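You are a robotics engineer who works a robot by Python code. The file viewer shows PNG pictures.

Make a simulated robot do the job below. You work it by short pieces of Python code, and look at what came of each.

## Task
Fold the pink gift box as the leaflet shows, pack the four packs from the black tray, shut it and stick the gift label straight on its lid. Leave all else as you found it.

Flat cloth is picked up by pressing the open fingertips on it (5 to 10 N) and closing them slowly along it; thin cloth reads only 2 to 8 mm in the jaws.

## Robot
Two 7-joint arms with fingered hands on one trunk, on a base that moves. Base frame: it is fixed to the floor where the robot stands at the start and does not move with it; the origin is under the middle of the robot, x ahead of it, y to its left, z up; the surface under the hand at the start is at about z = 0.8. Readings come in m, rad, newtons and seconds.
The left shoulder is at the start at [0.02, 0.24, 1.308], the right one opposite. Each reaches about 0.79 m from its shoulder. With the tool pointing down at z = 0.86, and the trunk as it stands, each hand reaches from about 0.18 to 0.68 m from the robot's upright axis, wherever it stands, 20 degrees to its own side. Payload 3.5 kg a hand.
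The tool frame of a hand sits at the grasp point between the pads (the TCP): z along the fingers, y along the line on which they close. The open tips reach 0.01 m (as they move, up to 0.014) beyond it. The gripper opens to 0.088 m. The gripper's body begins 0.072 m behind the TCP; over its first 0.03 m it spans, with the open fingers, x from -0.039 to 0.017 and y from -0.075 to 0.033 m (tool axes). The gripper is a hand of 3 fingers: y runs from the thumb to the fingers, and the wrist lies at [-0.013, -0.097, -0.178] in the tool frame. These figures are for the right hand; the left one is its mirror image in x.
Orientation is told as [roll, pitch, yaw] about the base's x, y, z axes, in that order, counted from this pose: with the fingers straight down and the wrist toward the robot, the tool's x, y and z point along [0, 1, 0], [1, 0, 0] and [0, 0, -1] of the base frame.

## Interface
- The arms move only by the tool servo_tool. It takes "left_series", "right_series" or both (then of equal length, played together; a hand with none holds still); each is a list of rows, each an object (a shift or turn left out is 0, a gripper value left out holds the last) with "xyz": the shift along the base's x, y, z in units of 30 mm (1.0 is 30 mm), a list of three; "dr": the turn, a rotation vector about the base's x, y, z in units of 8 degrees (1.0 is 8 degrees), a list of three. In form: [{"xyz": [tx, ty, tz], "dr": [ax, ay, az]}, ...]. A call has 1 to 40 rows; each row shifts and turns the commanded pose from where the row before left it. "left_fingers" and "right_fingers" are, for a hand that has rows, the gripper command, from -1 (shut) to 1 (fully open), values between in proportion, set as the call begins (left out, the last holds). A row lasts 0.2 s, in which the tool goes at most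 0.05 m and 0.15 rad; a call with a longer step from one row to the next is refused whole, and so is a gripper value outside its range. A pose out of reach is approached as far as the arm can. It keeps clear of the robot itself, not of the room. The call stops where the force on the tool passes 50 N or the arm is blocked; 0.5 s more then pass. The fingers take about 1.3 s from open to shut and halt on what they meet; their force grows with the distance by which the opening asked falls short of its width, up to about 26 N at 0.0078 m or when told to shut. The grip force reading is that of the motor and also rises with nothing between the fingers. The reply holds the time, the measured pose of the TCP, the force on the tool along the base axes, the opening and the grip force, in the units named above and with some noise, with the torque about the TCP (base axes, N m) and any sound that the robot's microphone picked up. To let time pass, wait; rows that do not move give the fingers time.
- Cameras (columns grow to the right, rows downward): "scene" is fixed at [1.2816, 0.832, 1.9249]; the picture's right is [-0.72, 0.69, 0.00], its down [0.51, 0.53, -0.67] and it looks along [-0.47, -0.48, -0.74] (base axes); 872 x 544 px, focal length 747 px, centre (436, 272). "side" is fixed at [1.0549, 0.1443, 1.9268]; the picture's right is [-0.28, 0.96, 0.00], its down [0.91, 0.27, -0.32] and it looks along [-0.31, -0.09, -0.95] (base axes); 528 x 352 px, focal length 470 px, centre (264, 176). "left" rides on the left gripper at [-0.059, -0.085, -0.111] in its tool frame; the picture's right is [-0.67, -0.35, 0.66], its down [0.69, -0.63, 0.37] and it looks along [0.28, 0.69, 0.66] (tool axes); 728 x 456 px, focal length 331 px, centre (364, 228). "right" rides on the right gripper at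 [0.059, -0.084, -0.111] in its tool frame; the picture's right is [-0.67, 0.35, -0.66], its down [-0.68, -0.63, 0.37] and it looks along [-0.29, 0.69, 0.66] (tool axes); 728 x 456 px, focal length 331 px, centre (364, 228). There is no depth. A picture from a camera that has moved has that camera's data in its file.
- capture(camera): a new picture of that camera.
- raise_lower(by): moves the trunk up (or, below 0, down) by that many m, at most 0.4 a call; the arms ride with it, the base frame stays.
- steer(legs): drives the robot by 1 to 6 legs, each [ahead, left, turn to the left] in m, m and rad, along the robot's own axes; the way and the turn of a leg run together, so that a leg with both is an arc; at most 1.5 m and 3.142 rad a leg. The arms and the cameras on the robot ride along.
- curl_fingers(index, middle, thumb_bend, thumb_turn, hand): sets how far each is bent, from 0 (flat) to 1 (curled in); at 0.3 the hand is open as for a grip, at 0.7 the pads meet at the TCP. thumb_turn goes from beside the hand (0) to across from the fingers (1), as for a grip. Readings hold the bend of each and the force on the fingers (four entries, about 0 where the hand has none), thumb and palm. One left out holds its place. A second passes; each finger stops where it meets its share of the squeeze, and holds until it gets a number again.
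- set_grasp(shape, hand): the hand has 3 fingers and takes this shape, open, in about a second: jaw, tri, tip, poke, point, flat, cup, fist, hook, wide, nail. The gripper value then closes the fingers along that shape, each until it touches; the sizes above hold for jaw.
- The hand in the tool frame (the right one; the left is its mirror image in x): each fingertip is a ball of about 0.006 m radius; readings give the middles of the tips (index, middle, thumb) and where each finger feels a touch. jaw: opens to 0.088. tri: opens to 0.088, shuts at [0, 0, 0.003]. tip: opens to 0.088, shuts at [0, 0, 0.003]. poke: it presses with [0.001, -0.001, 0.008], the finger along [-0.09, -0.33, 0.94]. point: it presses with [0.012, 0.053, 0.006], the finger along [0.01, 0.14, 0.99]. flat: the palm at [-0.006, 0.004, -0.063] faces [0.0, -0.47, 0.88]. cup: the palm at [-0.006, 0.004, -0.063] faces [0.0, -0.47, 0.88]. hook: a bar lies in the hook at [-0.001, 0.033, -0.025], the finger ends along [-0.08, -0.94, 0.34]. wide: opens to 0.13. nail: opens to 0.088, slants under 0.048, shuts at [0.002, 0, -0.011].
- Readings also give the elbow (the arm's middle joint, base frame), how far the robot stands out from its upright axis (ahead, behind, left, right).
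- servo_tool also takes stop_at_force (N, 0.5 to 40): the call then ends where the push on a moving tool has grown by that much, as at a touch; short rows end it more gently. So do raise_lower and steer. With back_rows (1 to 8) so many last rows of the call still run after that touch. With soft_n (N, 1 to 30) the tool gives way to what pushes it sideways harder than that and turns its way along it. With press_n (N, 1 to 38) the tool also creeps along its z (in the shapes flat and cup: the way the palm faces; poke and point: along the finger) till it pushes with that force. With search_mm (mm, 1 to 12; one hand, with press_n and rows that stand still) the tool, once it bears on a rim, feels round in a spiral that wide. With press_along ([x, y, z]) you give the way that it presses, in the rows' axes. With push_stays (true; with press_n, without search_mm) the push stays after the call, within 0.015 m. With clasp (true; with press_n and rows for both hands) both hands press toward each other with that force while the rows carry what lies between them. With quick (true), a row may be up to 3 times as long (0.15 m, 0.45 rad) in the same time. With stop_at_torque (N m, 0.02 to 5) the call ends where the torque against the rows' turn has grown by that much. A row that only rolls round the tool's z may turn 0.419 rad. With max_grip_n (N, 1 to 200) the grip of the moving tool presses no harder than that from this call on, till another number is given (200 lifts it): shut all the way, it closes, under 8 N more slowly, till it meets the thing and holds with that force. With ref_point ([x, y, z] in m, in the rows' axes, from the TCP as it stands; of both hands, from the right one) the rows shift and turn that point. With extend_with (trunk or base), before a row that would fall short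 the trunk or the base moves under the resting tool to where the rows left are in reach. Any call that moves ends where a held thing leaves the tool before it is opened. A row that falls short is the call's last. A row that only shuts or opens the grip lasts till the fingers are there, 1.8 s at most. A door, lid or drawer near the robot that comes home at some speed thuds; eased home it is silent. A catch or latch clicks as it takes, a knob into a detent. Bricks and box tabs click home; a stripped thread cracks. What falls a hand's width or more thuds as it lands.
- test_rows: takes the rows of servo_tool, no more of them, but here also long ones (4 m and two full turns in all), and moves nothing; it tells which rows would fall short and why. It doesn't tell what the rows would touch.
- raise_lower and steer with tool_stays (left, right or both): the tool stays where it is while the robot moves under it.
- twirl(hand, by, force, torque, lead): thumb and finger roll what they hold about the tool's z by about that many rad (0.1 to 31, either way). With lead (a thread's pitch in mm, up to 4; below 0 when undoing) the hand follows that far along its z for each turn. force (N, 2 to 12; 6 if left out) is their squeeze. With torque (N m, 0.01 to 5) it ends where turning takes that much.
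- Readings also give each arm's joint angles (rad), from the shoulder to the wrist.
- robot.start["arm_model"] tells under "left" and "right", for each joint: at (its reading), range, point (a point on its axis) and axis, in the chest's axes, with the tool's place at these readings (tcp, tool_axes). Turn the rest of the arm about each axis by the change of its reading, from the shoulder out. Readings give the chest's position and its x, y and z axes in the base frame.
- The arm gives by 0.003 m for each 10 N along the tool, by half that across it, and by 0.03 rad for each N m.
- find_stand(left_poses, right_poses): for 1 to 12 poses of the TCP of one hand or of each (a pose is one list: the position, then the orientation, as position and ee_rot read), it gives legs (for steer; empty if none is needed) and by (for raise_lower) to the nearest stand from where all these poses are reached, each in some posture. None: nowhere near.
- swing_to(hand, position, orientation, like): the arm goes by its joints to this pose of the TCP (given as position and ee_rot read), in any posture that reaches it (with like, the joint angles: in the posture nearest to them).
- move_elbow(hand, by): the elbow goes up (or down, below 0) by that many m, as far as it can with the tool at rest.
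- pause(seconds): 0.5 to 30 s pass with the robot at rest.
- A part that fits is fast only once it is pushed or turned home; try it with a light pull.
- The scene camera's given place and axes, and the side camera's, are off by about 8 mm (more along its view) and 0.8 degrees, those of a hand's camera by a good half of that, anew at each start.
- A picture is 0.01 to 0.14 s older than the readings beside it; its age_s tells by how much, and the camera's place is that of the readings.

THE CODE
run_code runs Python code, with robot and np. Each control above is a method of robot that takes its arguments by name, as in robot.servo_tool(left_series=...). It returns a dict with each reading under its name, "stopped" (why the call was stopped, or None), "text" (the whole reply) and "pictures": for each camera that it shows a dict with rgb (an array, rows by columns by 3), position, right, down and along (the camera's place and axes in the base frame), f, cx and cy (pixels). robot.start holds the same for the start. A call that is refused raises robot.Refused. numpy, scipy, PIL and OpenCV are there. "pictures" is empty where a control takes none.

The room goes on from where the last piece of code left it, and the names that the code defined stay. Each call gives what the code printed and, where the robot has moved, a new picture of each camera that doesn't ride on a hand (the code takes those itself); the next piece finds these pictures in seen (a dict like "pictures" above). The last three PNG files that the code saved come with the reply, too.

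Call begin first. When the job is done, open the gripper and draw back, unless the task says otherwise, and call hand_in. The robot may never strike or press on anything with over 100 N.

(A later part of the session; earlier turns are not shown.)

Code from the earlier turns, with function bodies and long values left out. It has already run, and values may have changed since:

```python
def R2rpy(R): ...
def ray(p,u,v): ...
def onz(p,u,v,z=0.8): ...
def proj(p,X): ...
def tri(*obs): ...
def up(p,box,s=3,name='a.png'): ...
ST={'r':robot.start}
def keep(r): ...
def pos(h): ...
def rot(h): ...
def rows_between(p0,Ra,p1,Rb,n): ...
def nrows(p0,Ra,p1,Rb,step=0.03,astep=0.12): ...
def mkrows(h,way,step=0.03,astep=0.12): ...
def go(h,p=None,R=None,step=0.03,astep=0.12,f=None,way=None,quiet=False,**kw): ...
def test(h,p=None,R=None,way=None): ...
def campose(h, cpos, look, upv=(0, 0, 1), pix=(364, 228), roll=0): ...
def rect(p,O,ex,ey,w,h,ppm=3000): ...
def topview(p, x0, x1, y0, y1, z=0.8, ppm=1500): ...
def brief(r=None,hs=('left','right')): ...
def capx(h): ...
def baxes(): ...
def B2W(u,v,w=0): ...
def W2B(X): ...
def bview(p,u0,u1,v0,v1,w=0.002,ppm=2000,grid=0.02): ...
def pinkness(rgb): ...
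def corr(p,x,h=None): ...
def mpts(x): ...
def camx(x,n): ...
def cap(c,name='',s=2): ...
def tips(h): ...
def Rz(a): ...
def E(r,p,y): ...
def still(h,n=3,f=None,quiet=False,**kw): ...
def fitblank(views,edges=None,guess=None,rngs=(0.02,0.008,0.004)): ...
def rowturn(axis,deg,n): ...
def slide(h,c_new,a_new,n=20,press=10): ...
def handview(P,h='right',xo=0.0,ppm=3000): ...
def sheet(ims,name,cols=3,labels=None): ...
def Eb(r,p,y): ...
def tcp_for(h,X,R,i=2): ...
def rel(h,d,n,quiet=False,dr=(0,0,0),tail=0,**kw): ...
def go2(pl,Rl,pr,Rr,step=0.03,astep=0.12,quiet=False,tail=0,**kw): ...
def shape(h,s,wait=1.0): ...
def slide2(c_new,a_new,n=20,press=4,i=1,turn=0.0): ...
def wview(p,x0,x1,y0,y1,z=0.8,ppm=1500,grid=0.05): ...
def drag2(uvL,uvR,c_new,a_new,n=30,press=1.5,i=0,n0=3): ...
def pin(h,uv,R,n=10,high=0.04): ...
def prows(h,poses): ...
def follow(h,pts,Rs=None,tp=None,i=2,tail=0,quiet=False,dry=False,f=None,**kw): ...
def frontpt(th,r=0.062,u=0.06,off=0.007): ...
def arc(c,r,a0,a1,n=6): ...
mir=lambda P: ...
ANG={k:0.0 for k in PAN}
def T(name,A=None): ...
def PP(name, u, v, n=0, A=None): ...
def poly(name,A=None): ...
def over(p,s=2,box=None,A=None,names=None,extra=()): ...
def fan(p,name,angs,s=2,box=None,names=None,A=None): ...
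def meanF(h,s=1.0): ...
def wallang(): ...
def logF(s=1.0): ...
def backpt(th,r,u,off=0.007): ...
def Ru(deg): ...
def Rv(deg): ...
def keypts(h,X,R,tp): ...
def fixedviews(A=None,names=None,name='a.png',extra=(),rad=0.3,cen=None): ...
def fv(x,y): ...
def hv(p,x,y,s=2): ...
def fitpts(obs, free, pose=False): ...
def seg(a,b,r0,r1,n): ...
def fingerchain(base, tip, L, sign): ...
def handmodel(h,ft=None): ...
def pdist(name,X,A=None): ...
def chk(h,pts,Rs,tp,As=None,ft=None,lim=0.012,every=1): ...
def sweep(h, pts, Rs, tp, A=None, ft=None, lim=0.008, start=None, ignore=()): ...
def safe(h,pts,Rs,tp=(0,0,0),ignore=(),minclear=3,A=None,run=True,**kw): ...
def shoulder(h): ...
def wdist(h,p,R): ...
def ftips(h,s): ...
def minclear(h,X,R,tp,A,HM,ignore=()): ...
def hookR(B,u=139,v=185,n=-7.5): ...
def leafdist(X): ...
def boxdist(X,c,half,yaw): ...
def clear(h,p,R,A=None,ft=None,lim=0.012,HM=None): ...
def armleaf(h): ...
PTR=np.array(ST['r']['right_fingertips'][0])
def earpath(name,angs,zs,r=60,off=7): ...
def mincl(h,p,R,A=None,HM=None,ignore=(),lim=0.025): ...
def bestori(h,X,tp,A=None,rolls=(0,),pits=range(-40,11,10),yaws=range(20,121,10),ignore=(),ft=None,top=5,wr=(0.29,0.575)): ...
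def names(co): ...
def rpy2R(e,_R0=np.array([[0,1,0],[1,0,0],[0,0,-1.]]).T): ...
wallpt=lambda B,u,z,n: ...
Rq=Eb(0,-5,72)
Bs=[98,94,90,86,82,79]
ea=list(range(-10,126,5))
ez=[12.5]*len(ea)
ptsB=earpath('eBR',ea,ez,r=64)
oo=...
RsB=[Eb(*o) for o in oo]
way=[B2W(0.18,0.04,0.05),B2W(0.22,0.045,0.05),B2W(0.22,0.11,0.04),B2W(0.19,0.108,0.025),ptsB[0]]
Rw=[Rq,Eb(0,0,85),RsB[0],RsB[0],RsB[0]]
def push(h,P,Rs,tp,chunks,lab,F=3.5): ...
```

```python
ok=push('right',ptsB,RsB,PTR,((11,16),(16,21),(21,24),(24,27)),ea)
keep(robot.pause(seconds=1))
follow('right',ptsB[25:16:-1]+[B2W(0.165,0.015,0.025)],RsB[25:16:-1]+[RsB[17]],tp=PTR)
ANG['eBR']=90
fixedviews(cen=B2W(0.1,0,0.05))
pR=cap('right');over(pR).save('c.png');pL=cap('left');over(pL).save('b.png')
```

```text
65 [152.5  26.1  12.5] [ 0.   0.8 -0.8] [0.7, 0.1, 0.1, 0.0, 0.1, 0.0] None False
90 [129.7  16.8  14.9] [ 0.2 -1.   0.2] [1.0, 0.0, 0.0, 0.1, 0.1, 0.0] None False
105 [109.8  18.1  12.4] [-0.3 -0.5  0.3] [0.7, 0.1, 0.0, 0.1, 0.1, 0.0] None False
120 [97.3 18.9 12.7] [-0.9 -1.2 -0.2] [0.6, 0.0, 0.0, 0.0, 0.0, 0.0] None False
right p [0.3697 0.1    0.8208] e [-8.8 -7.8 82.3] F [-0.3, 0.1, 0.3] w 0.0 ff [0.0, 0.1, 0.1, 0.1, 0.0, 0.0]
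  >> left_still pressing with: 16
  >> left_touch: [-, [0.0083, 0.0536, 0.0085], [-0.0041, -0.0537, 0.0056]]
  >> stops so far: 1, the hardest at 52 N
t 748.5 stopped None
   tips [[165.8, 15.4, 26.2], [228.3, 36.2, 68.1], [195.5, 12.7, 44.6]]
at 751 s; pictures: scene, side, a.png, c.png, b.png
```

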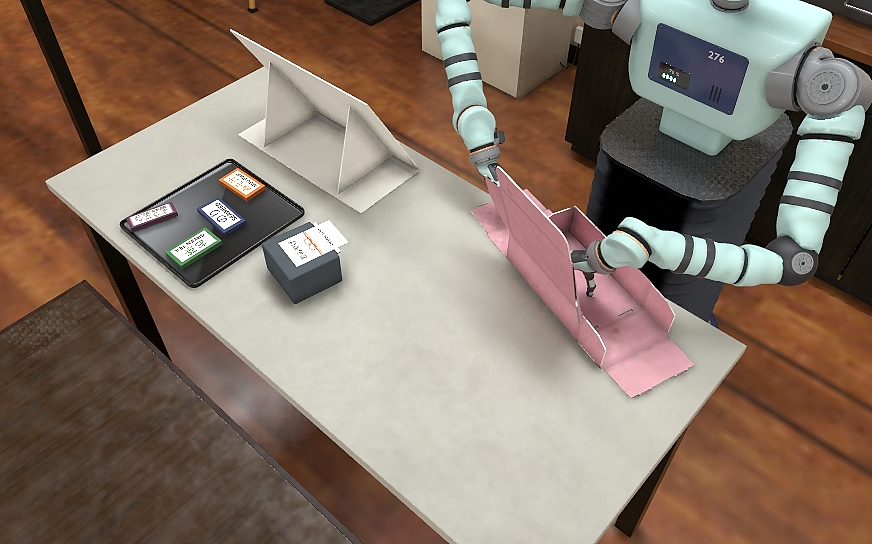

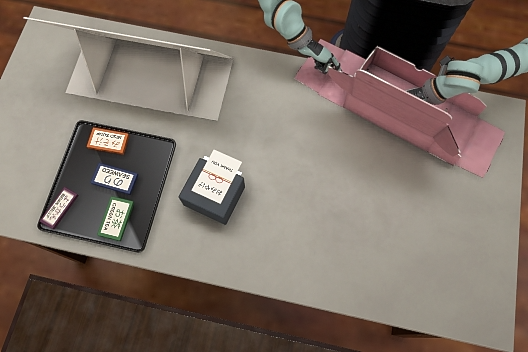

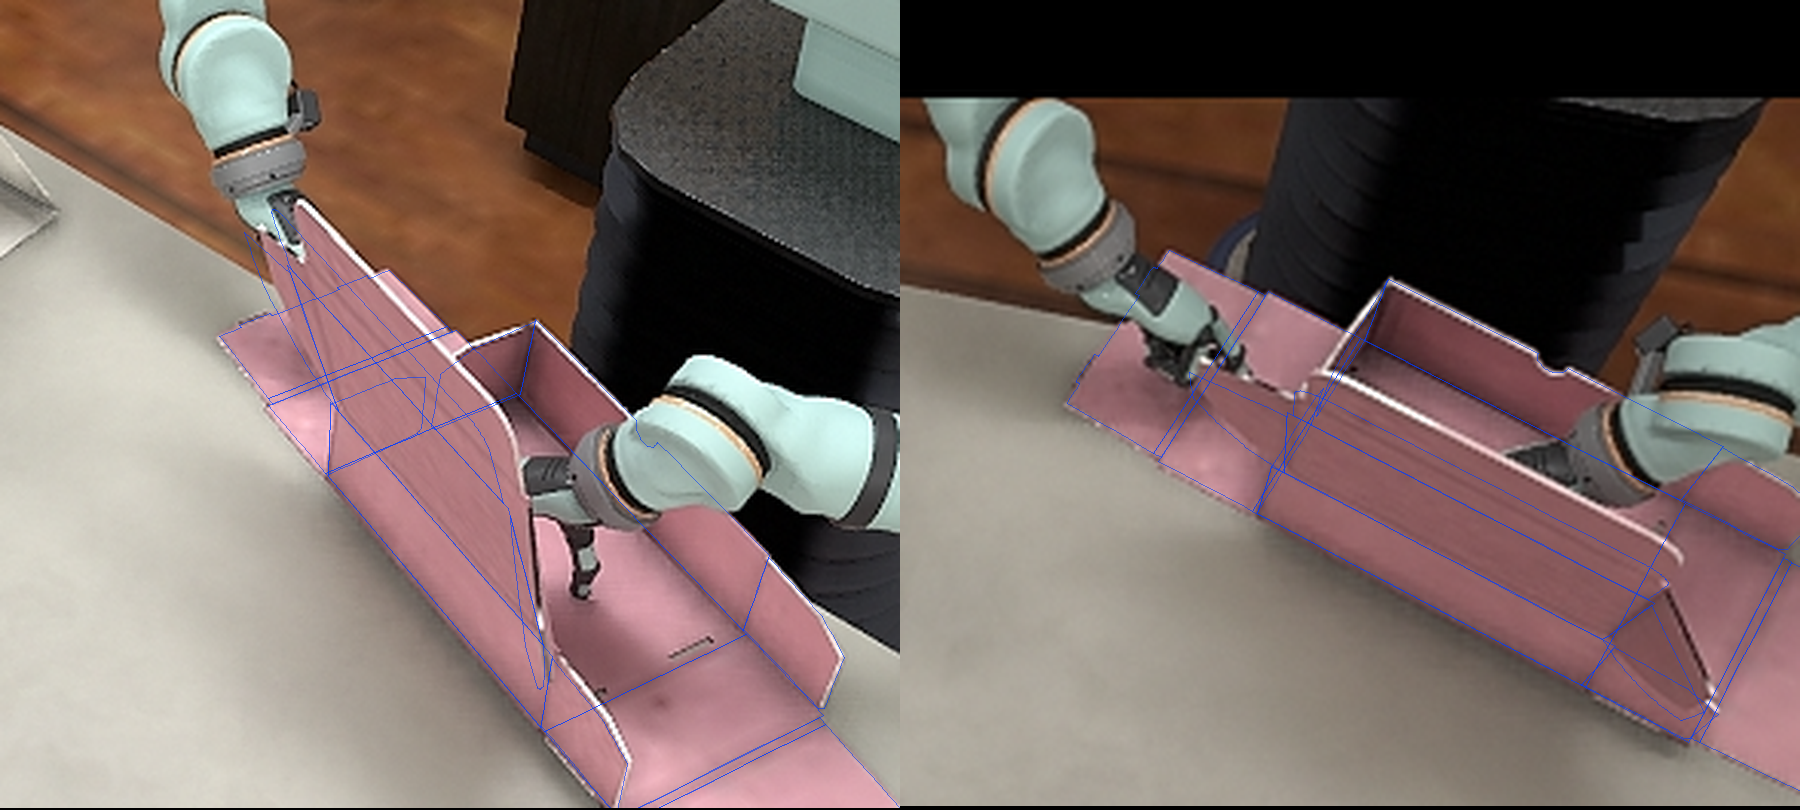

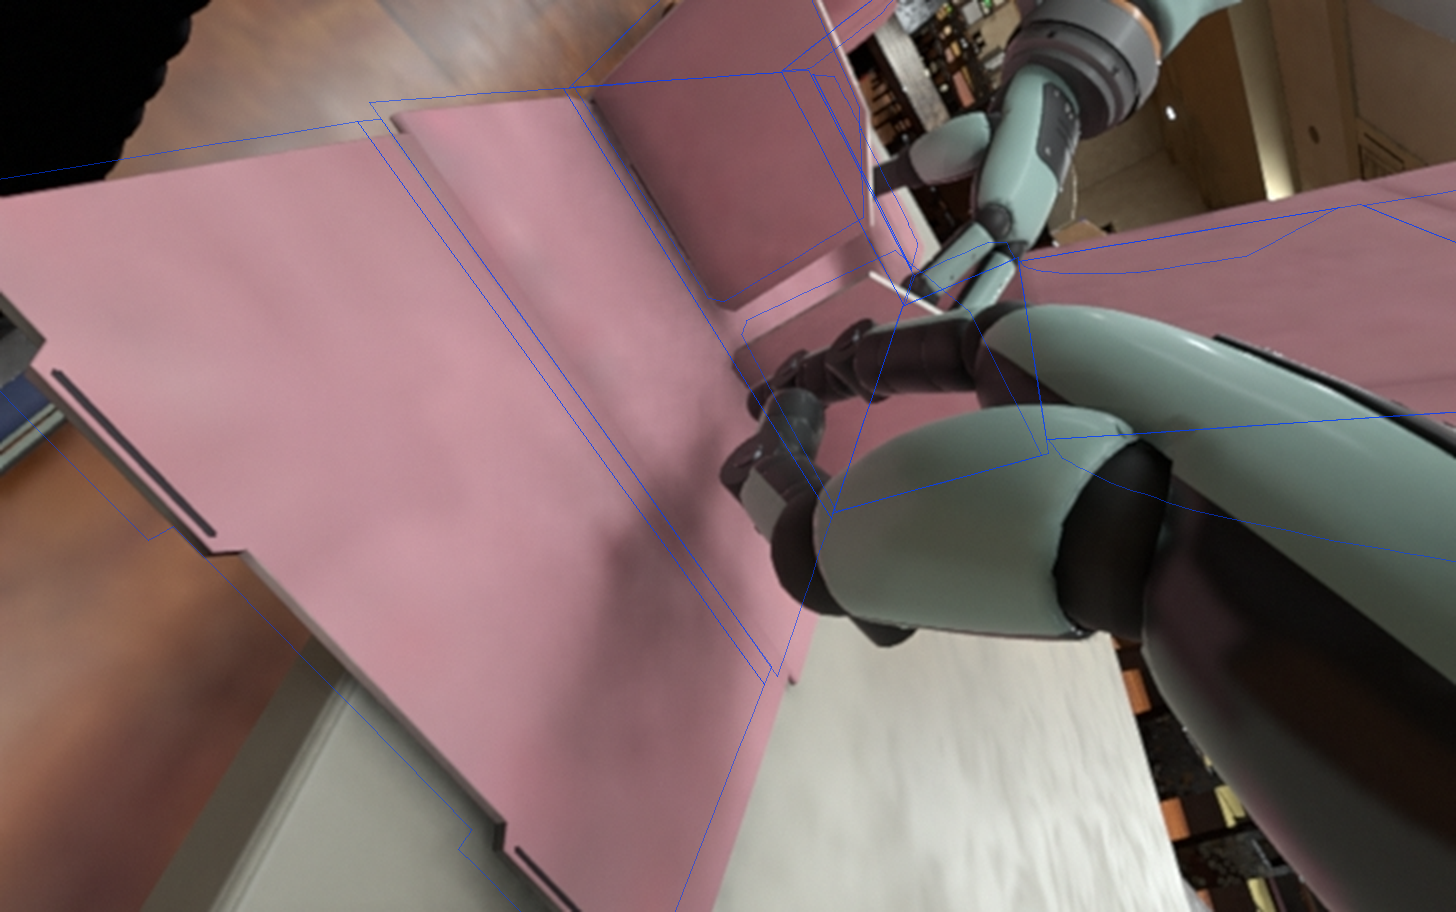

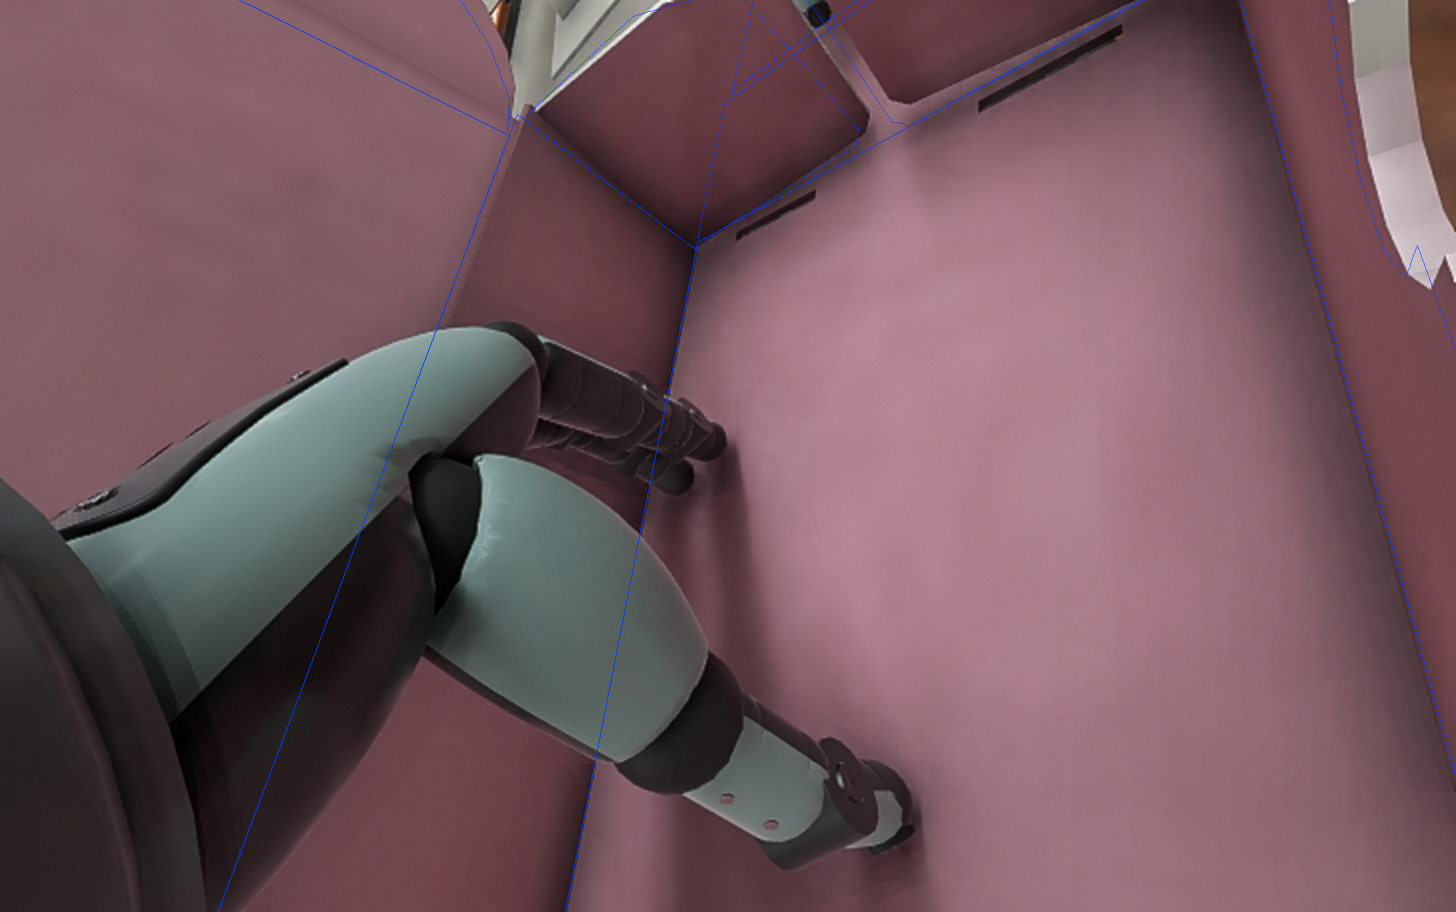

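```python
ANG.update(B=88.5,eBR=86,eFR=86)
e2=[75,85,95,105,115,121,126]
Pb=earpath('eBR',e2,[13]*7,r=62);Pf=earpath('eFR',e2,[13]*7,r=60)
Rb=[Eb(0,-15,92)]*7;Rf=[Eb(0,-18,88)]*7
print(sweep('right',Pb,Rb,PTR,A=[{'eBR':max(a,86)} for a in e2]),sweep('right',Pf,Rf,PTR,A=[{'eFR':max(a,86)} for a in e2]))
follow('right',Pb[:1],Rb[:1],tp=PTR,quiet=True)
push('right',Pb,Rb,PTR,((1,7),),e2);keep(robot.pause(seconds=1))
follow('right',Pb[5::-1]+[B2W(0.15,0,0.018),Pf[0]],Rb[:7]+Rf[:1],tp=PTR,quiet=True)
push('right',Pf,Rf,PTR,((1,7),),e2);keep(robot.pause(seconds=1))
follow('right',Pf[5::-1]+[B2W(0.17,-0.01,0.03)],Rf[:7],tp=PTR,quiet=True)
ANG.update(eBR=90,eFR=90)
pL=cap('left');over(pL).save('b.png');pR=cap('right');over(pR).save('c.png')
```

```text
{'index-SR': (7.0, 0), 'index-eBR': (1.0, 2), 'index-base': (7.0, 2)} {'index-SR': (7.0, 0), 'index-eFR': (0.0, 2), 'index-base': (6.0, 5), 'middle-eBR': (8.0, 6)}
126 [87.5 25.1 14.2] [-0.2 -0.4  0.2] [0.7, 0.1, 0.0, 0.0, 0.1, 0.0] None False
126 [ 90.1 -26.2  15.2] [ 0.2 -0.4  0.3] [0.6, 0.0, 0.1, 0.0, 0.1, 0.0] None False
at 767 s; pictures: scene, side, b.png, c.png
```

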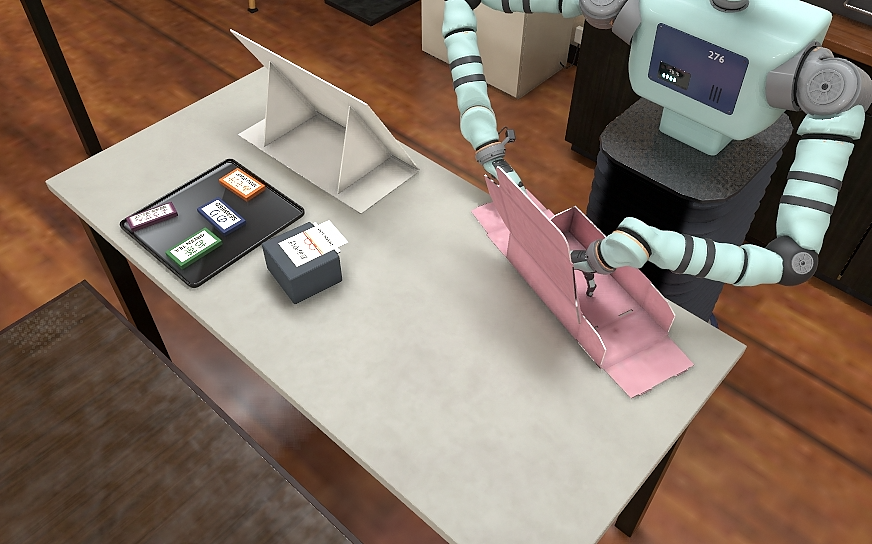

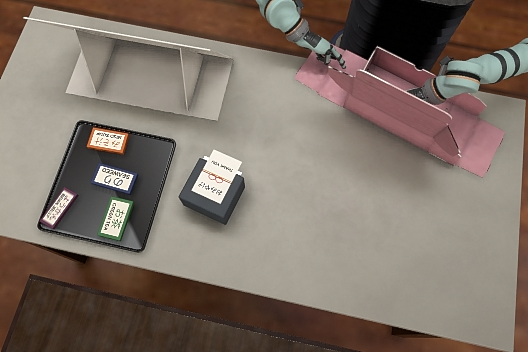

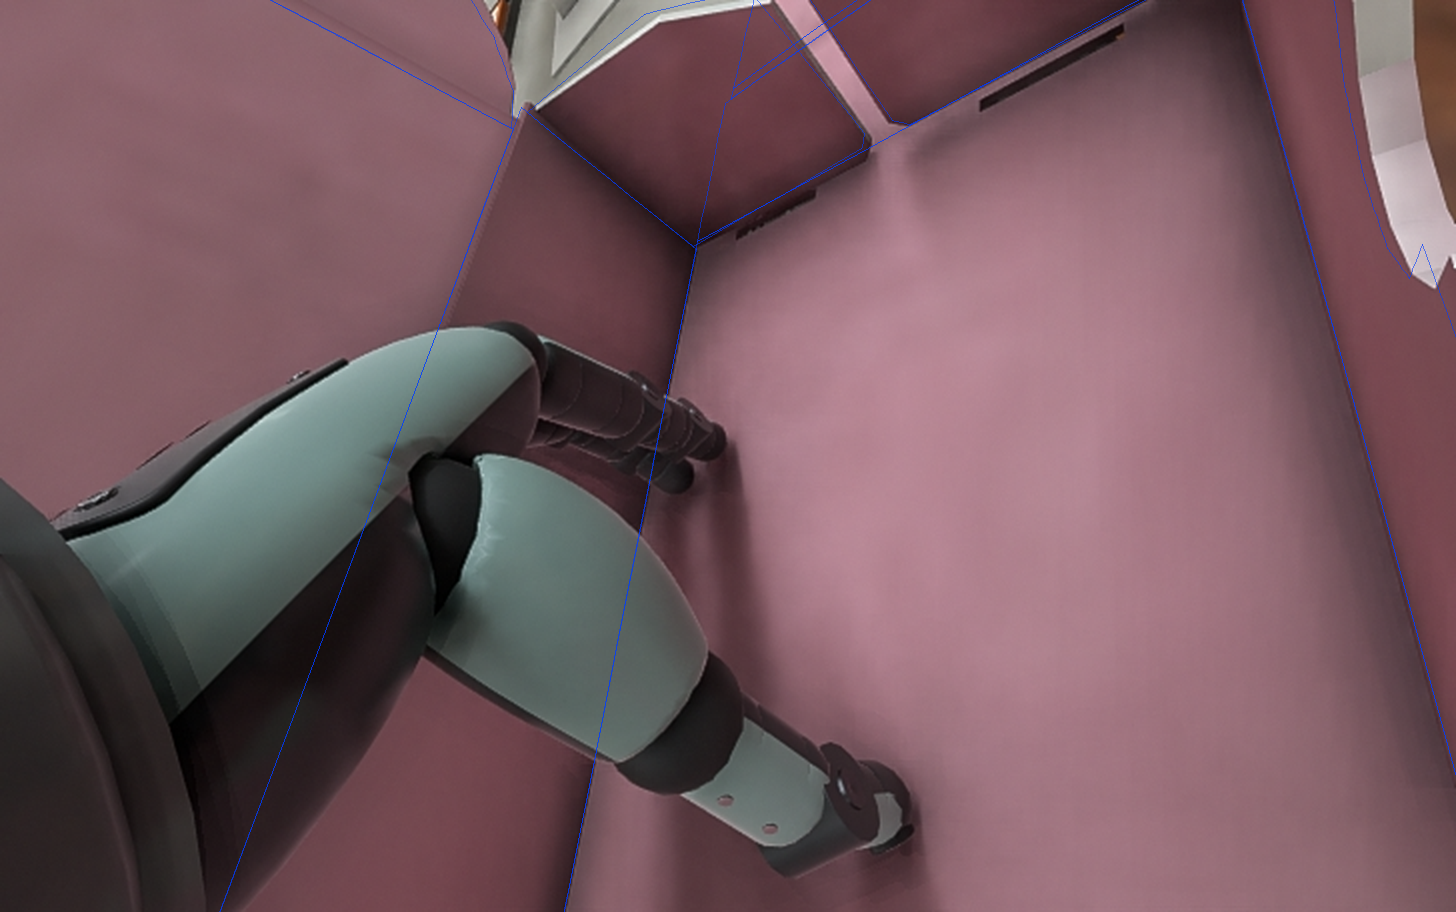

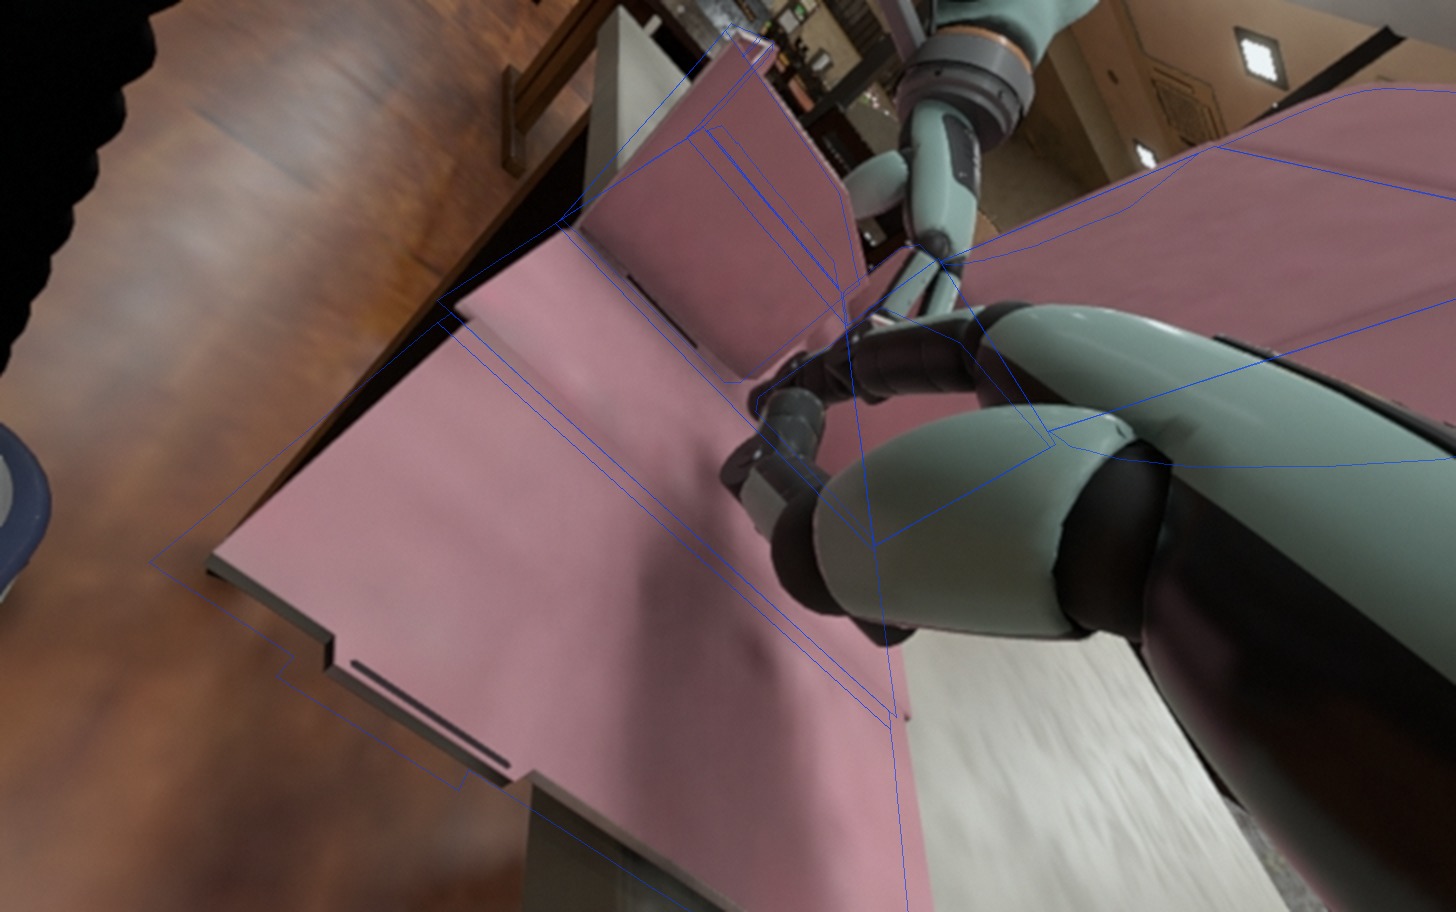

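```python
ANG.update(eBR=93,eFR=92,F=88.5)
safe('right',[B2W(0.185,-0.02,0.06),B2W(0.185,-0.02,0.13)],[Eb(0,-15,85),Eb(0,-5,75)],tp=PTR,quiet=True)
keep(robot.set_grasp(shape='jaw',hand='right'))
# left out
rel('left',[0,0,0.02],2,quiet=True)
Rl=rot('left')
safe('left',[B2W(-0.025,0.0,0.06),B2W(-0.05,-0.01,0.11),B2W(-0.19,-0.02,0.13)],[Eb(0,-2,-65),Eb(0,-2,-65),Eb(0,-10,-60)])
keep(robot.set_grasp(shape='point',hand='left'))
PTL=PTR*[-1,1,1]
Rp=Eb(0,-2,80)
safe('right',[B2W(0.15,-0.015,0.12),B2W(0.01,-0.005,0.11),B2W(0.0,0.005,0.04)],[Eb(0,-2,75),Rp,Rp])
print(clear('right',B2W(0,0.005,0.012),Rp,lim=0.03))
```

```text
3 every row is in reach
8 every row is in reach
left p [0.4213 0.5093 0.9314] e [ -0.1 -10.  -75.3] F [-0.1, 0.0, 0.1] w 0.0874 ff [0.0, 0.0, 0.0, 0.0, 0.0, 0.1]
  >> stops so far: 1, the hardest at 52 N
t 775.0 stopped None
   tips [[-148.0, -3.3, 137.6], [-153.9, 9.7, 137.4], [-234.9, -47.3, 121.6]]
9 every row is in reach
right p [0.3957 0.3161 0.8408] e [ 0.2 -2.2 64.5] F [0.4, 0.7, -0.3] w 0.0866 ff [0.0, 0.0, 0.0, 0.0, 0.1, 0.0]
  >> stops so far: 1, the hardest at 52 N
t 779.5 stopped None
   tips [[-46.5, 6.6, 39.8], [-45.3, 20.0, 39.8], [49.9, -6.2, 37.7]]
['index-base:3', 'middle-base:3', 'thumb-base:1', 'index-table:5', 'middle-table:5', 'thumb-table:3']
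at 780 s; pictures: scene, side
```

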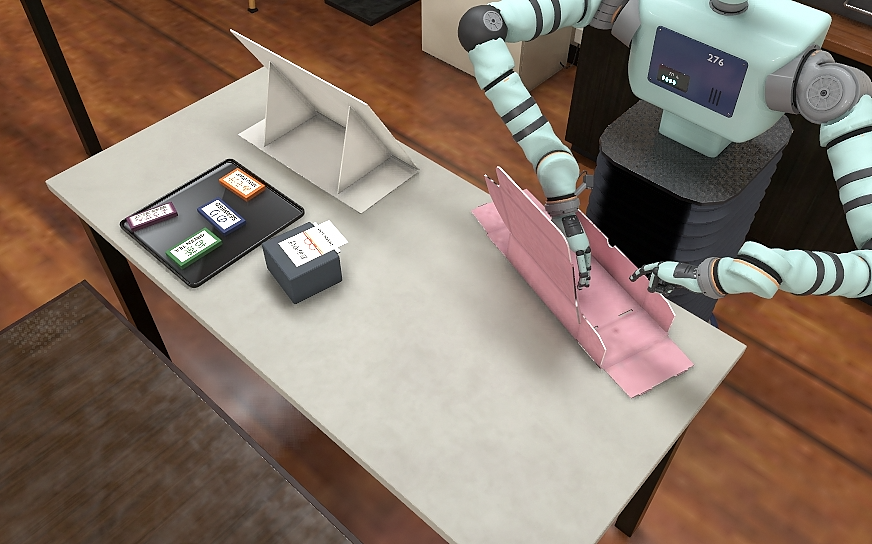

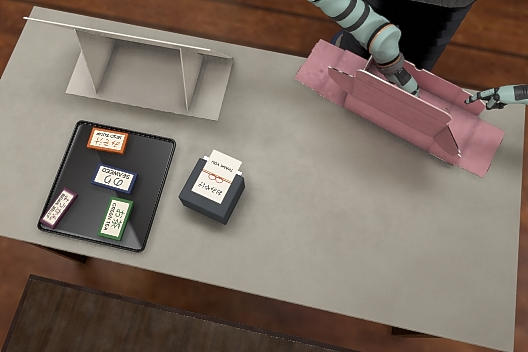

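```python
pin('right',(-0.008,0.005),Rp,16,high=0.03)
print(ST['r']['left_fingertips'],PTL)
ea=list(range(-10,121,5))+[124]
PfL=earpath('eFL',ea,[13]*len(ea),r=62);PbL=earpath('eBL',ea,[13]*len(ea),r=64)
for X in PfL+PbL: X[2]=0.8138
for y0,p0 in ((-30,-12),(-45,-12),(-60,-10)):
    RfL=[Eb(0,p,y) for p,y in zip(np.interp(ea,[-10,124],[p0,-16]),np.interp(ea,[-10,124],[y0,-88]))]
    print(y0,sweep('left',PfL,RfL,PTL,A=[{'eFL':max(a,0)} for a in ea],start=(PfL[0]-RfL[0]@PTL,RfL[0]),lim=0.012),[round(wdist('left',X-R@PTL,R),3) for X,R in zip(PfL[::9],RfL[::9])])
oo=np.array([np.interp(ea,[-10,45,90,125],[(0,0,-102)[i],(5,-3,-100)[i],(10,-10,-95)[i],(0,-15,-92)[i]]) for i in range(3)]).T
RbL=[Eb(*o) for o in oo]
print(sweep('left',PbL,RbL,PTL,A=[{'eBL':max(a,0),'eFL':90} for a in ea],start=(PbL[0]-RbL[0]@PTL,RbL[0]),lim=0.012),[round(wdist('left',X-R@PTL,R),3) for X,R in zip(PbL[::9],RbL[::9])])
```

```text
right p [0.3992 0.3236 0.8095] e [-0.1 -2.1 64.8] F [-0.7, -1.8, 17.1] w 0.0808 ff [0.0, 9.4, 0.0, 0.1, 8.3, 0.0]
  >> left_mean force: [0.16, -0.02, 0.05]
  >> right_mean force: [-0.08, -0.74, 12.88]
  >> right_still pressing with: 16
  >> right_touch: [-, [-0.0082, 0.0518, 0.0085], [0.0011, -0.055, 0.0051]]
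  >> stops so far: 1, the hardest at 52 N
t 784.5 stopped None
[[-0.012, 0.0522, -0.0002], [0.0086, -0.0061, -0.0477], [-0.0155, 0.026, -0.0227]] [-0.0117  0.0533 -0.0005]
-30 {'index-eFL': (1.0, 2), 'index-table': (7.0, 0), 'index-SL': (5.0, 4), 'index-base': (5.0, 21)} [np.float64(0.341), np.float64(0.421), np.float64(0.482), np.float64(0.515)]
-45 {'index-eFL': (1.0, 2), 'index-table': (7.0, 0), 'index-SL': (5.0, 4), 'index-spL': (12.0, 4), 'index-base': (5.0, 21)} [np.float64(0.38), np.float64(0.449), np.float64(0.496), np.float64(0.515)]
-60 {'index-eFL': (0.0, 2), 'index-table': (7.0, 0), 'index-SL': (5.0, 4), 'index-spL': (12.0, 4), 'index-base': (5.0, 21)} [np.float64(0.415), np.float64(0.474), np.float64(0.508), np.float64(0.515)]
{'index-eBL': (0.0, 2), 'index-table': (7.0, 0), 'index-SL': (5.0, 18), 'thumb-eBL': (11.0, 2), 'index-spL': (10.0, 4), 'index-base': (5.0, 21)} [np.float64(0.65), np.float64(0.596), np.float64(0.548), np.float64(0.562)]
at 785 s; pictures: scene, side
```

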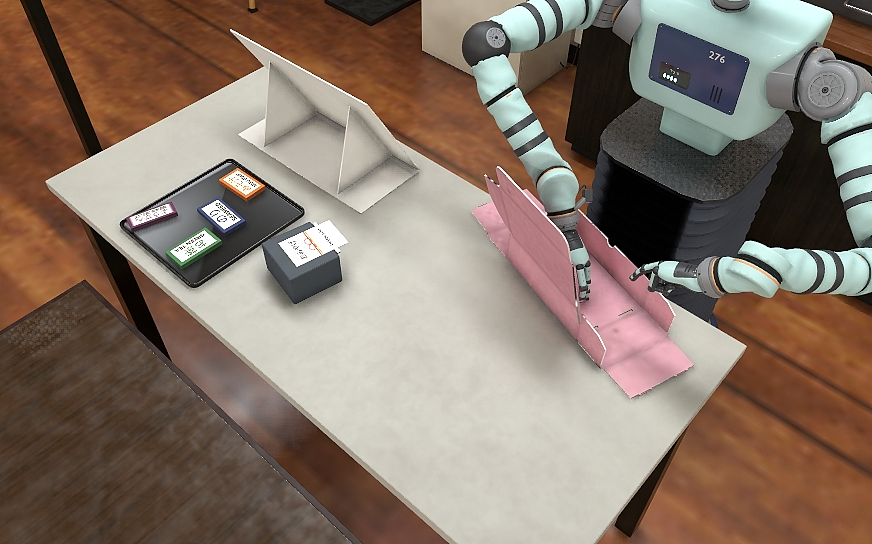

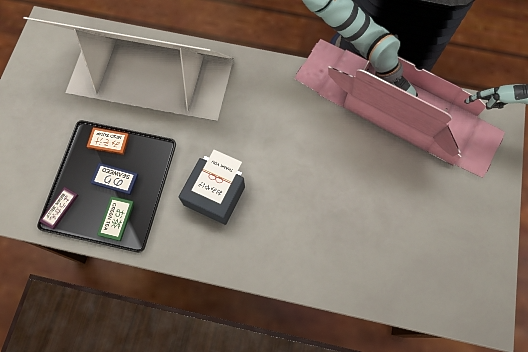

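```python
RfL=[Eb(0,p,y) for p,y in zip(np.interp(ea,[-10,124],[-12,-16]),np.interp(ea,[-10,124],[-50,-86]))]
way=[B2W(-0.17,-0.03,0.125),B2W(-0.2,-0.075,0.10),B2W(-0.2,-0.112,0.08),B2W(-0.19,-0.11,0.03),PfL[0]]
safe('left',way,[Eb(0,-12,-58)]+[RfL[0]]*4,tp=PTL,quiet=True)
ok=push('left',PfL,RfL,PTL,((1,4),(4,7),(7,12),(12,20),(20,28)),ea)
if ok:
    keep(robot.pause(seconds=1))
    follow('left',PfL[26:16:-1]+[B2W(-0.165,-0.012,0.03)],RfL[26:16:-1]+[RfL[17]],tp=PTL,quiet=True)
ANG['eFL']=90
fixedviews(cen=B2W(-0.05,0,0.05))
pR=cap('right');over(pR).save('c.png')
```

```text
clearance {'index-table': (7.0, 4)}
7 every row is in reach
5 [-185.   -81.7   13.6] [-0.9 -0.3  0.4] [0.2, 0.0, 0.0, 0.0, 0.1, 0.0] None False
20 [-182.1  -65.3   15.4] [-0.8  0.3  0. ] [1.0, 0.0, 0.0, 0.1, 0.1, 0.0] None False
45 [-171.2  -42.    12.3] [-0.9  0.7  0.4] [0.8, 0.0, 0.0, 0.0, 0.0, 0.0] None False
85 [-133.9  -16.3   14.6] [-0.7  0.9 -1.2] [0.6, 0.1, 0.0, 0.0, 0.0, 0.0] None False
124 [-91.4 -24.5  14.5] [0.7 0.6 0.3] [0.9, 0.0, 0.1, 0.0, 0.1, 0.1] None False
at 804 s; pictures: scene, side, a.png, c.png
```

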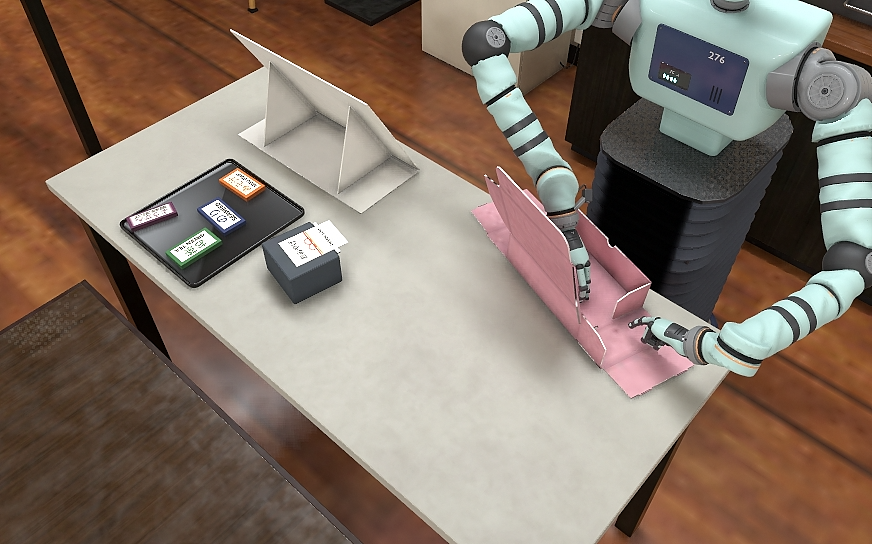

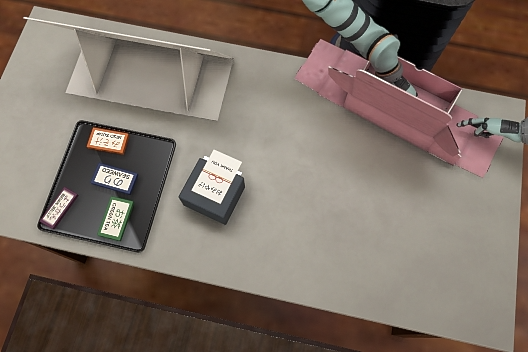

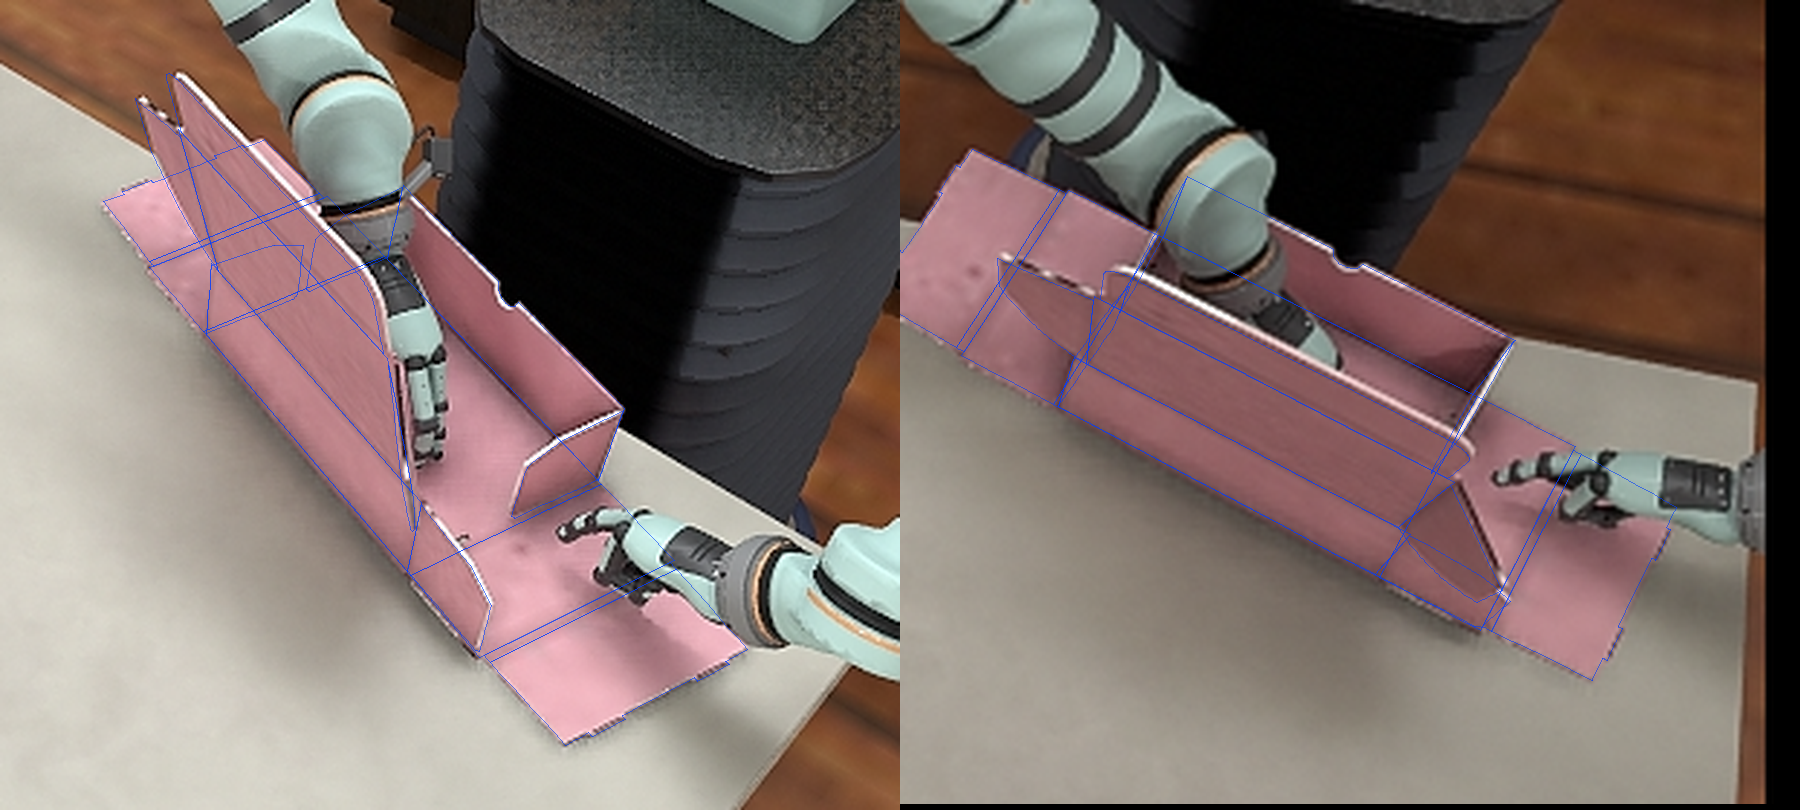

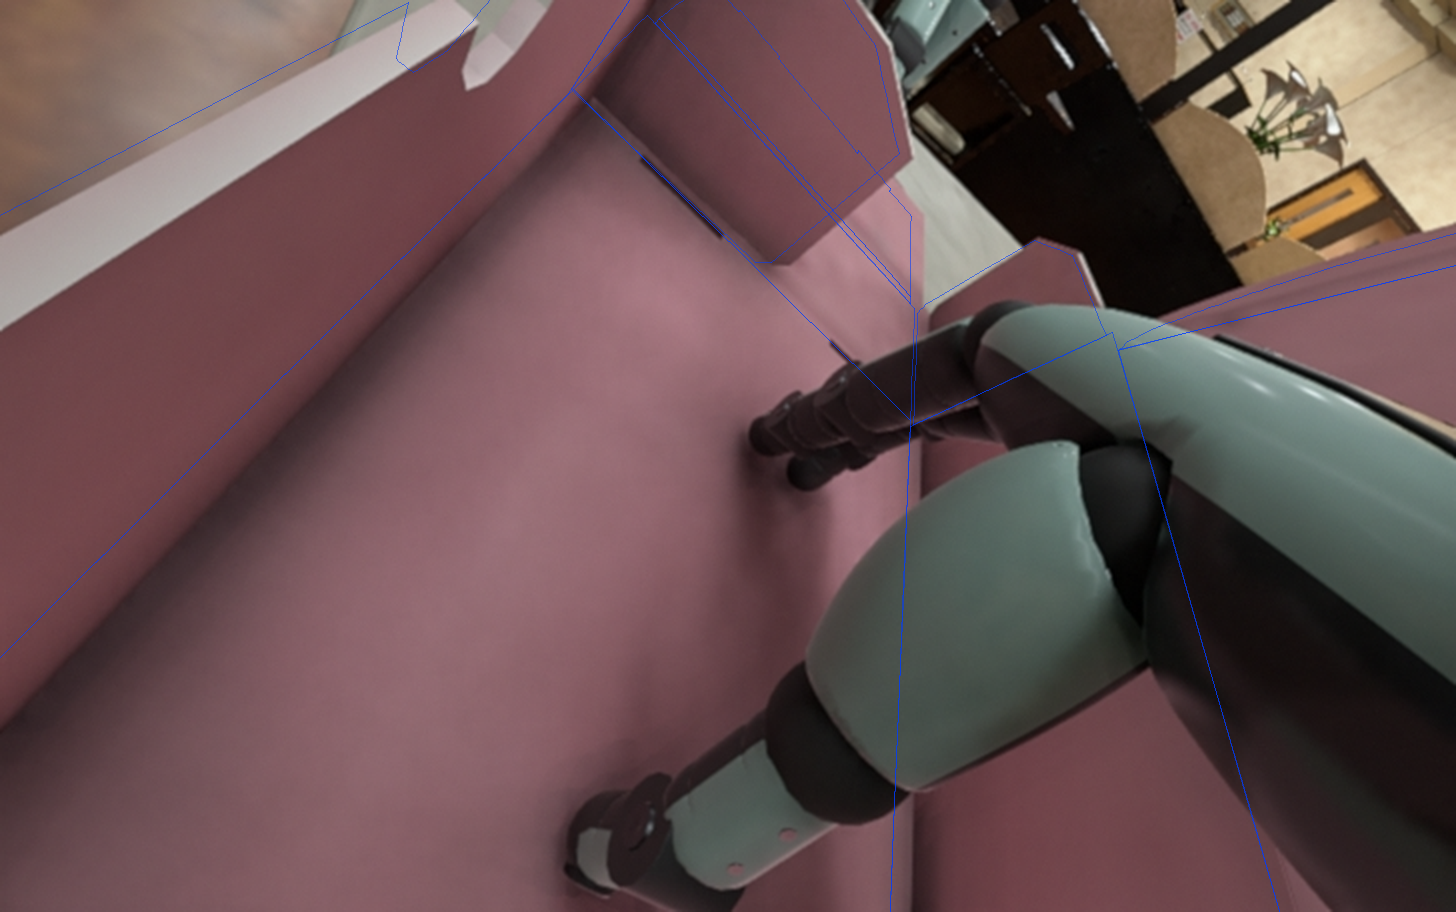

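```python
print(ST['r']['text'])
print(shoulder('left'),shoulder('right'))
```

```text
time: 802.9
left_position: [0.4329, 0.5332, 0.8156]
left_ee_rot: [-0.002, -0.26, -1.542]
left_wrist_force: [0.0, -0.4, -0.1]
left_ft_torque: [-0.01, -0.02, 0.01]
left_gripper_width: 0.0
left_gripper_force: 0.0
left_shape: point
left_bend: [0.29, 1.0, 0.99, 0.87]
left_finger forces: [0.1, 0.0, 0.1, 0.0, 0.1, 0.0]
left_fingertips: [[-0.0119, 0.0539, -0.0002], [0.0086, -0.0061, -0.0477], [-0.0155, 0.026, -0.0227]]
left_joint angles: [0.593, 0.731, -0.391, 1.325, 2.217, -1.641, -0.911]
left_elbow: [0.158, 0.7156, 0.9833]
right_position: [0.3987, 0.3228, 0.8103]
right_ee_rot: [0.002, -0.034, 1.134]
right_wrist_force: [-0.8, -1.7, 16.6]
right_still pressing with: 16
right_ft_torque: [-0.16, 0.04, 0.01]
right_gripper_width: 0.0777
right_gripper_force: 0.0
right_shape: jaw
right_bend: [0.31, 0.3, 0.38, 0.97]
right_finger forces: [0.0, 6.9, 0.1, 0.1, 9.0, 0.0]
right_fingertips: [[0.0045, 0.0473, 0.0029], [-0.0091, 0.0497, 0.0033], [0.0, -0.0492, 0.0001]]
right_touch: [-, [-0.0077, 0.0533, 0.0077], [0.0035, -0.0546, 0.0058]]
right_joint angles: [1.604, 0.627, -1.979, 1.794, 0.628, -0.433, 1.33]
right_elbow: [0.3436, 0.0106, 1.1745]
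left joints allow a turn about the tool's z of: [3.142, -3.316]
trunk travel left (down, up): [-0.251, 0.204]
robot x, y, heading: [-0.0298, 0.2924, 0.054]
stands out: [0.552, 0.258, 0.489, 0.371]
chest position: [-0.0258, 0.2924, 1.1731]
chest axes: [[0.9922, 0.0525, -0.1127], [-0.0529, 0.9986, -0.0004], [0.1126, 0.0064, 0.9936]]
stops so far: 1, the hardest at 52 N
[0.0054 0.5344 1.17  ] [0.0308 0.0551 1.1702]
at 804 s; pictures: none, as the robot has not moved
```

```python
rel('right',[0,0,0.012],2,quiet=True)
r=keep(robot.steer(legs=[[0.04,0.0,-0.25]],tool_stays='both'));brief(r);print(r['robot x, y, heading'])
pin('right',(-0.008,0.005),Rp,16,high=0.025)
print([round(wdist('left',X-R@PTL,R),3) for X,R in zip(PbL[::4],RbL[::4])])
way=[B2W(-0.2,0.02,0.04),B2W(-0.218,0.05,0.04),B2W(-0.218,0.105,0.035),B2W(-0.19,0.106,0.025),PbL[0]]
Rw=[Eb(0,-5,-80),Eb(0,0,-85),Eb(0,0,-92),RbL[0],RbL[0]]
safe('left',way,Rw,tp=PTL,run=False)
follow('left',way+PbL,Rw+RbL,tp=PTL,dry=True)
```

```text
left p [0.4342 0.531  0.8149] e [  0.  -14.6 -88.6] F [-0.6, 0.1, -0.2] w 0.0 ff [0.0, 0.0, 0.0, 0.0, 0.0, 0.0]
right p [0.3983 0.3222 0.8178] e [-0.1 -2.2 64.6] F [0.1, -0.7, -0.4] w 0.0855 ff [0.1, 0.1, 0.1, 0.0, 0.0, 0.1]
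  >> stops so far: 1, the hardest at 52 N
t 810.2 stopped None
[0.0068, 0.2855, -0.203]
right p [0.4023 0.3225 0.8105] e [ 0.  -1.9 64.9] F [-0.4, -4.8, 18.0] w 0.0793 ff [0.0, 9.5, 0.0, 0.1, 8.4, 0.0]
  >> left_mean force: [0.02, 0.03, 0.08]
  >> right_mean force: [-0.13, -1.73, 14.39]
  >> right_still pressing with: 16
  >> right_touch: [-, [-0.0083, 0.0521, 0.0086], [0.0021, -0.0561, 0.0052]]
  >> stops so far: 1, the hardest at 52 N
t 814.8 stopped None
[np.float64(0.559), np.float64(0.538), np.float64(0.514), np.float64(0.491), np.float64(0.472), np.float64(0.456), np.float64(0.465)]
clearance {'index-table': (7.0, 4)}
8 every row is in reach
36 every row is in reach
at 816 s; pictures: scene, side
```

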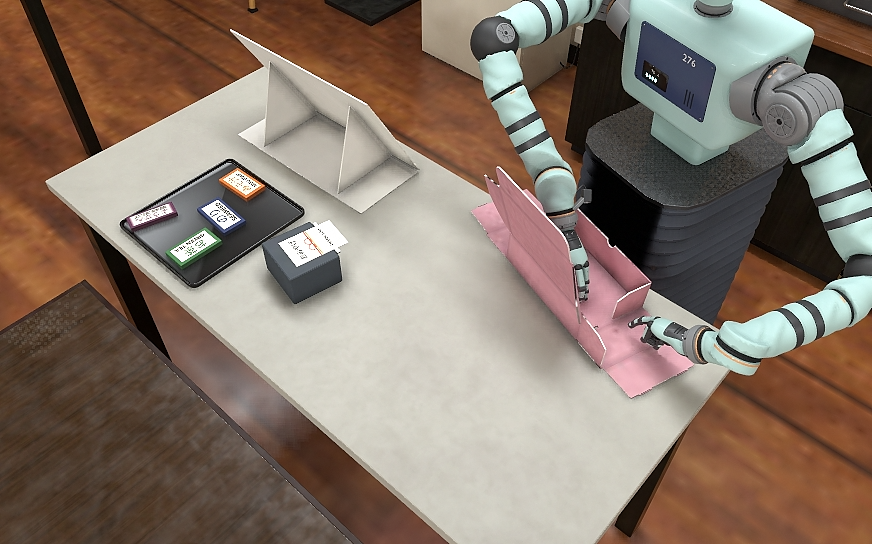

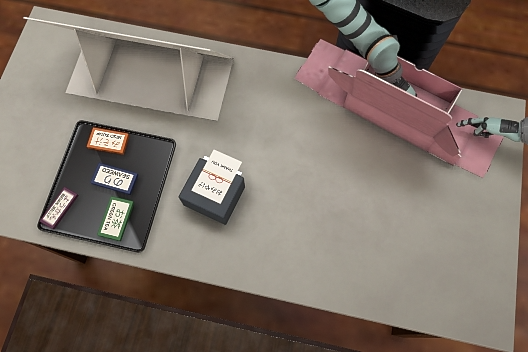

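```python
safe('left',way,Rw,tp=PTL,quiet=True,stop_at_force=5)
ok=push('left',PbL,RbL,PTL,((1,4),(4,7),(7,12),(12,20),(20,28)),ea)
if ok:
    keep(robot.pause(seconds=1))
    follow('left',PbL[26:16:-1]+[B2W(-0.165,0.012,0.03)],RbL[26:16:-1]+[RbL[17]],tp=PTL,quiet=True)
    ANG['eBL']=90
fixedviews(cen=B2W(-0.05,0,0.05))
pR=cap('right');over(pR).save('c.png');pL=cap('left');over(pL).save('b.png')
```

```text
clearance {'index-table': (7.0, 4)}
8 every row is in reach
5 [-183.8   82.4   11.1] [0.4 0.4 0.8] [0.3, 0.0, 0.1, 0.0, 0.0, 0.0] None False
20 [-183.6   63.5   15.8] [1.2 0.3 0.4] [1.1, 0.0, 0.0, 0.0, 0.0, 0.0] None False
45 [-172.    40.2   13.2] [ 1.7 -0.4 -0.1] [0.9, 0.0, 0.0, 0.0, 0.0, 0.0] None False
85 [-131.7   14.7   14. ] [0.3 0.6 0.2] [0.7, 0.0, 0.1, 0.0, 0.0, 0.0] None False
124 [-92.3  23.2  14.3] [-0.2  1.4  0.8] [0.8, 0.0, 0.1, 0.1, 0.1, 0.0] None False
at 843 s; pictures: scene, side, a.png, c.png, b.png
```

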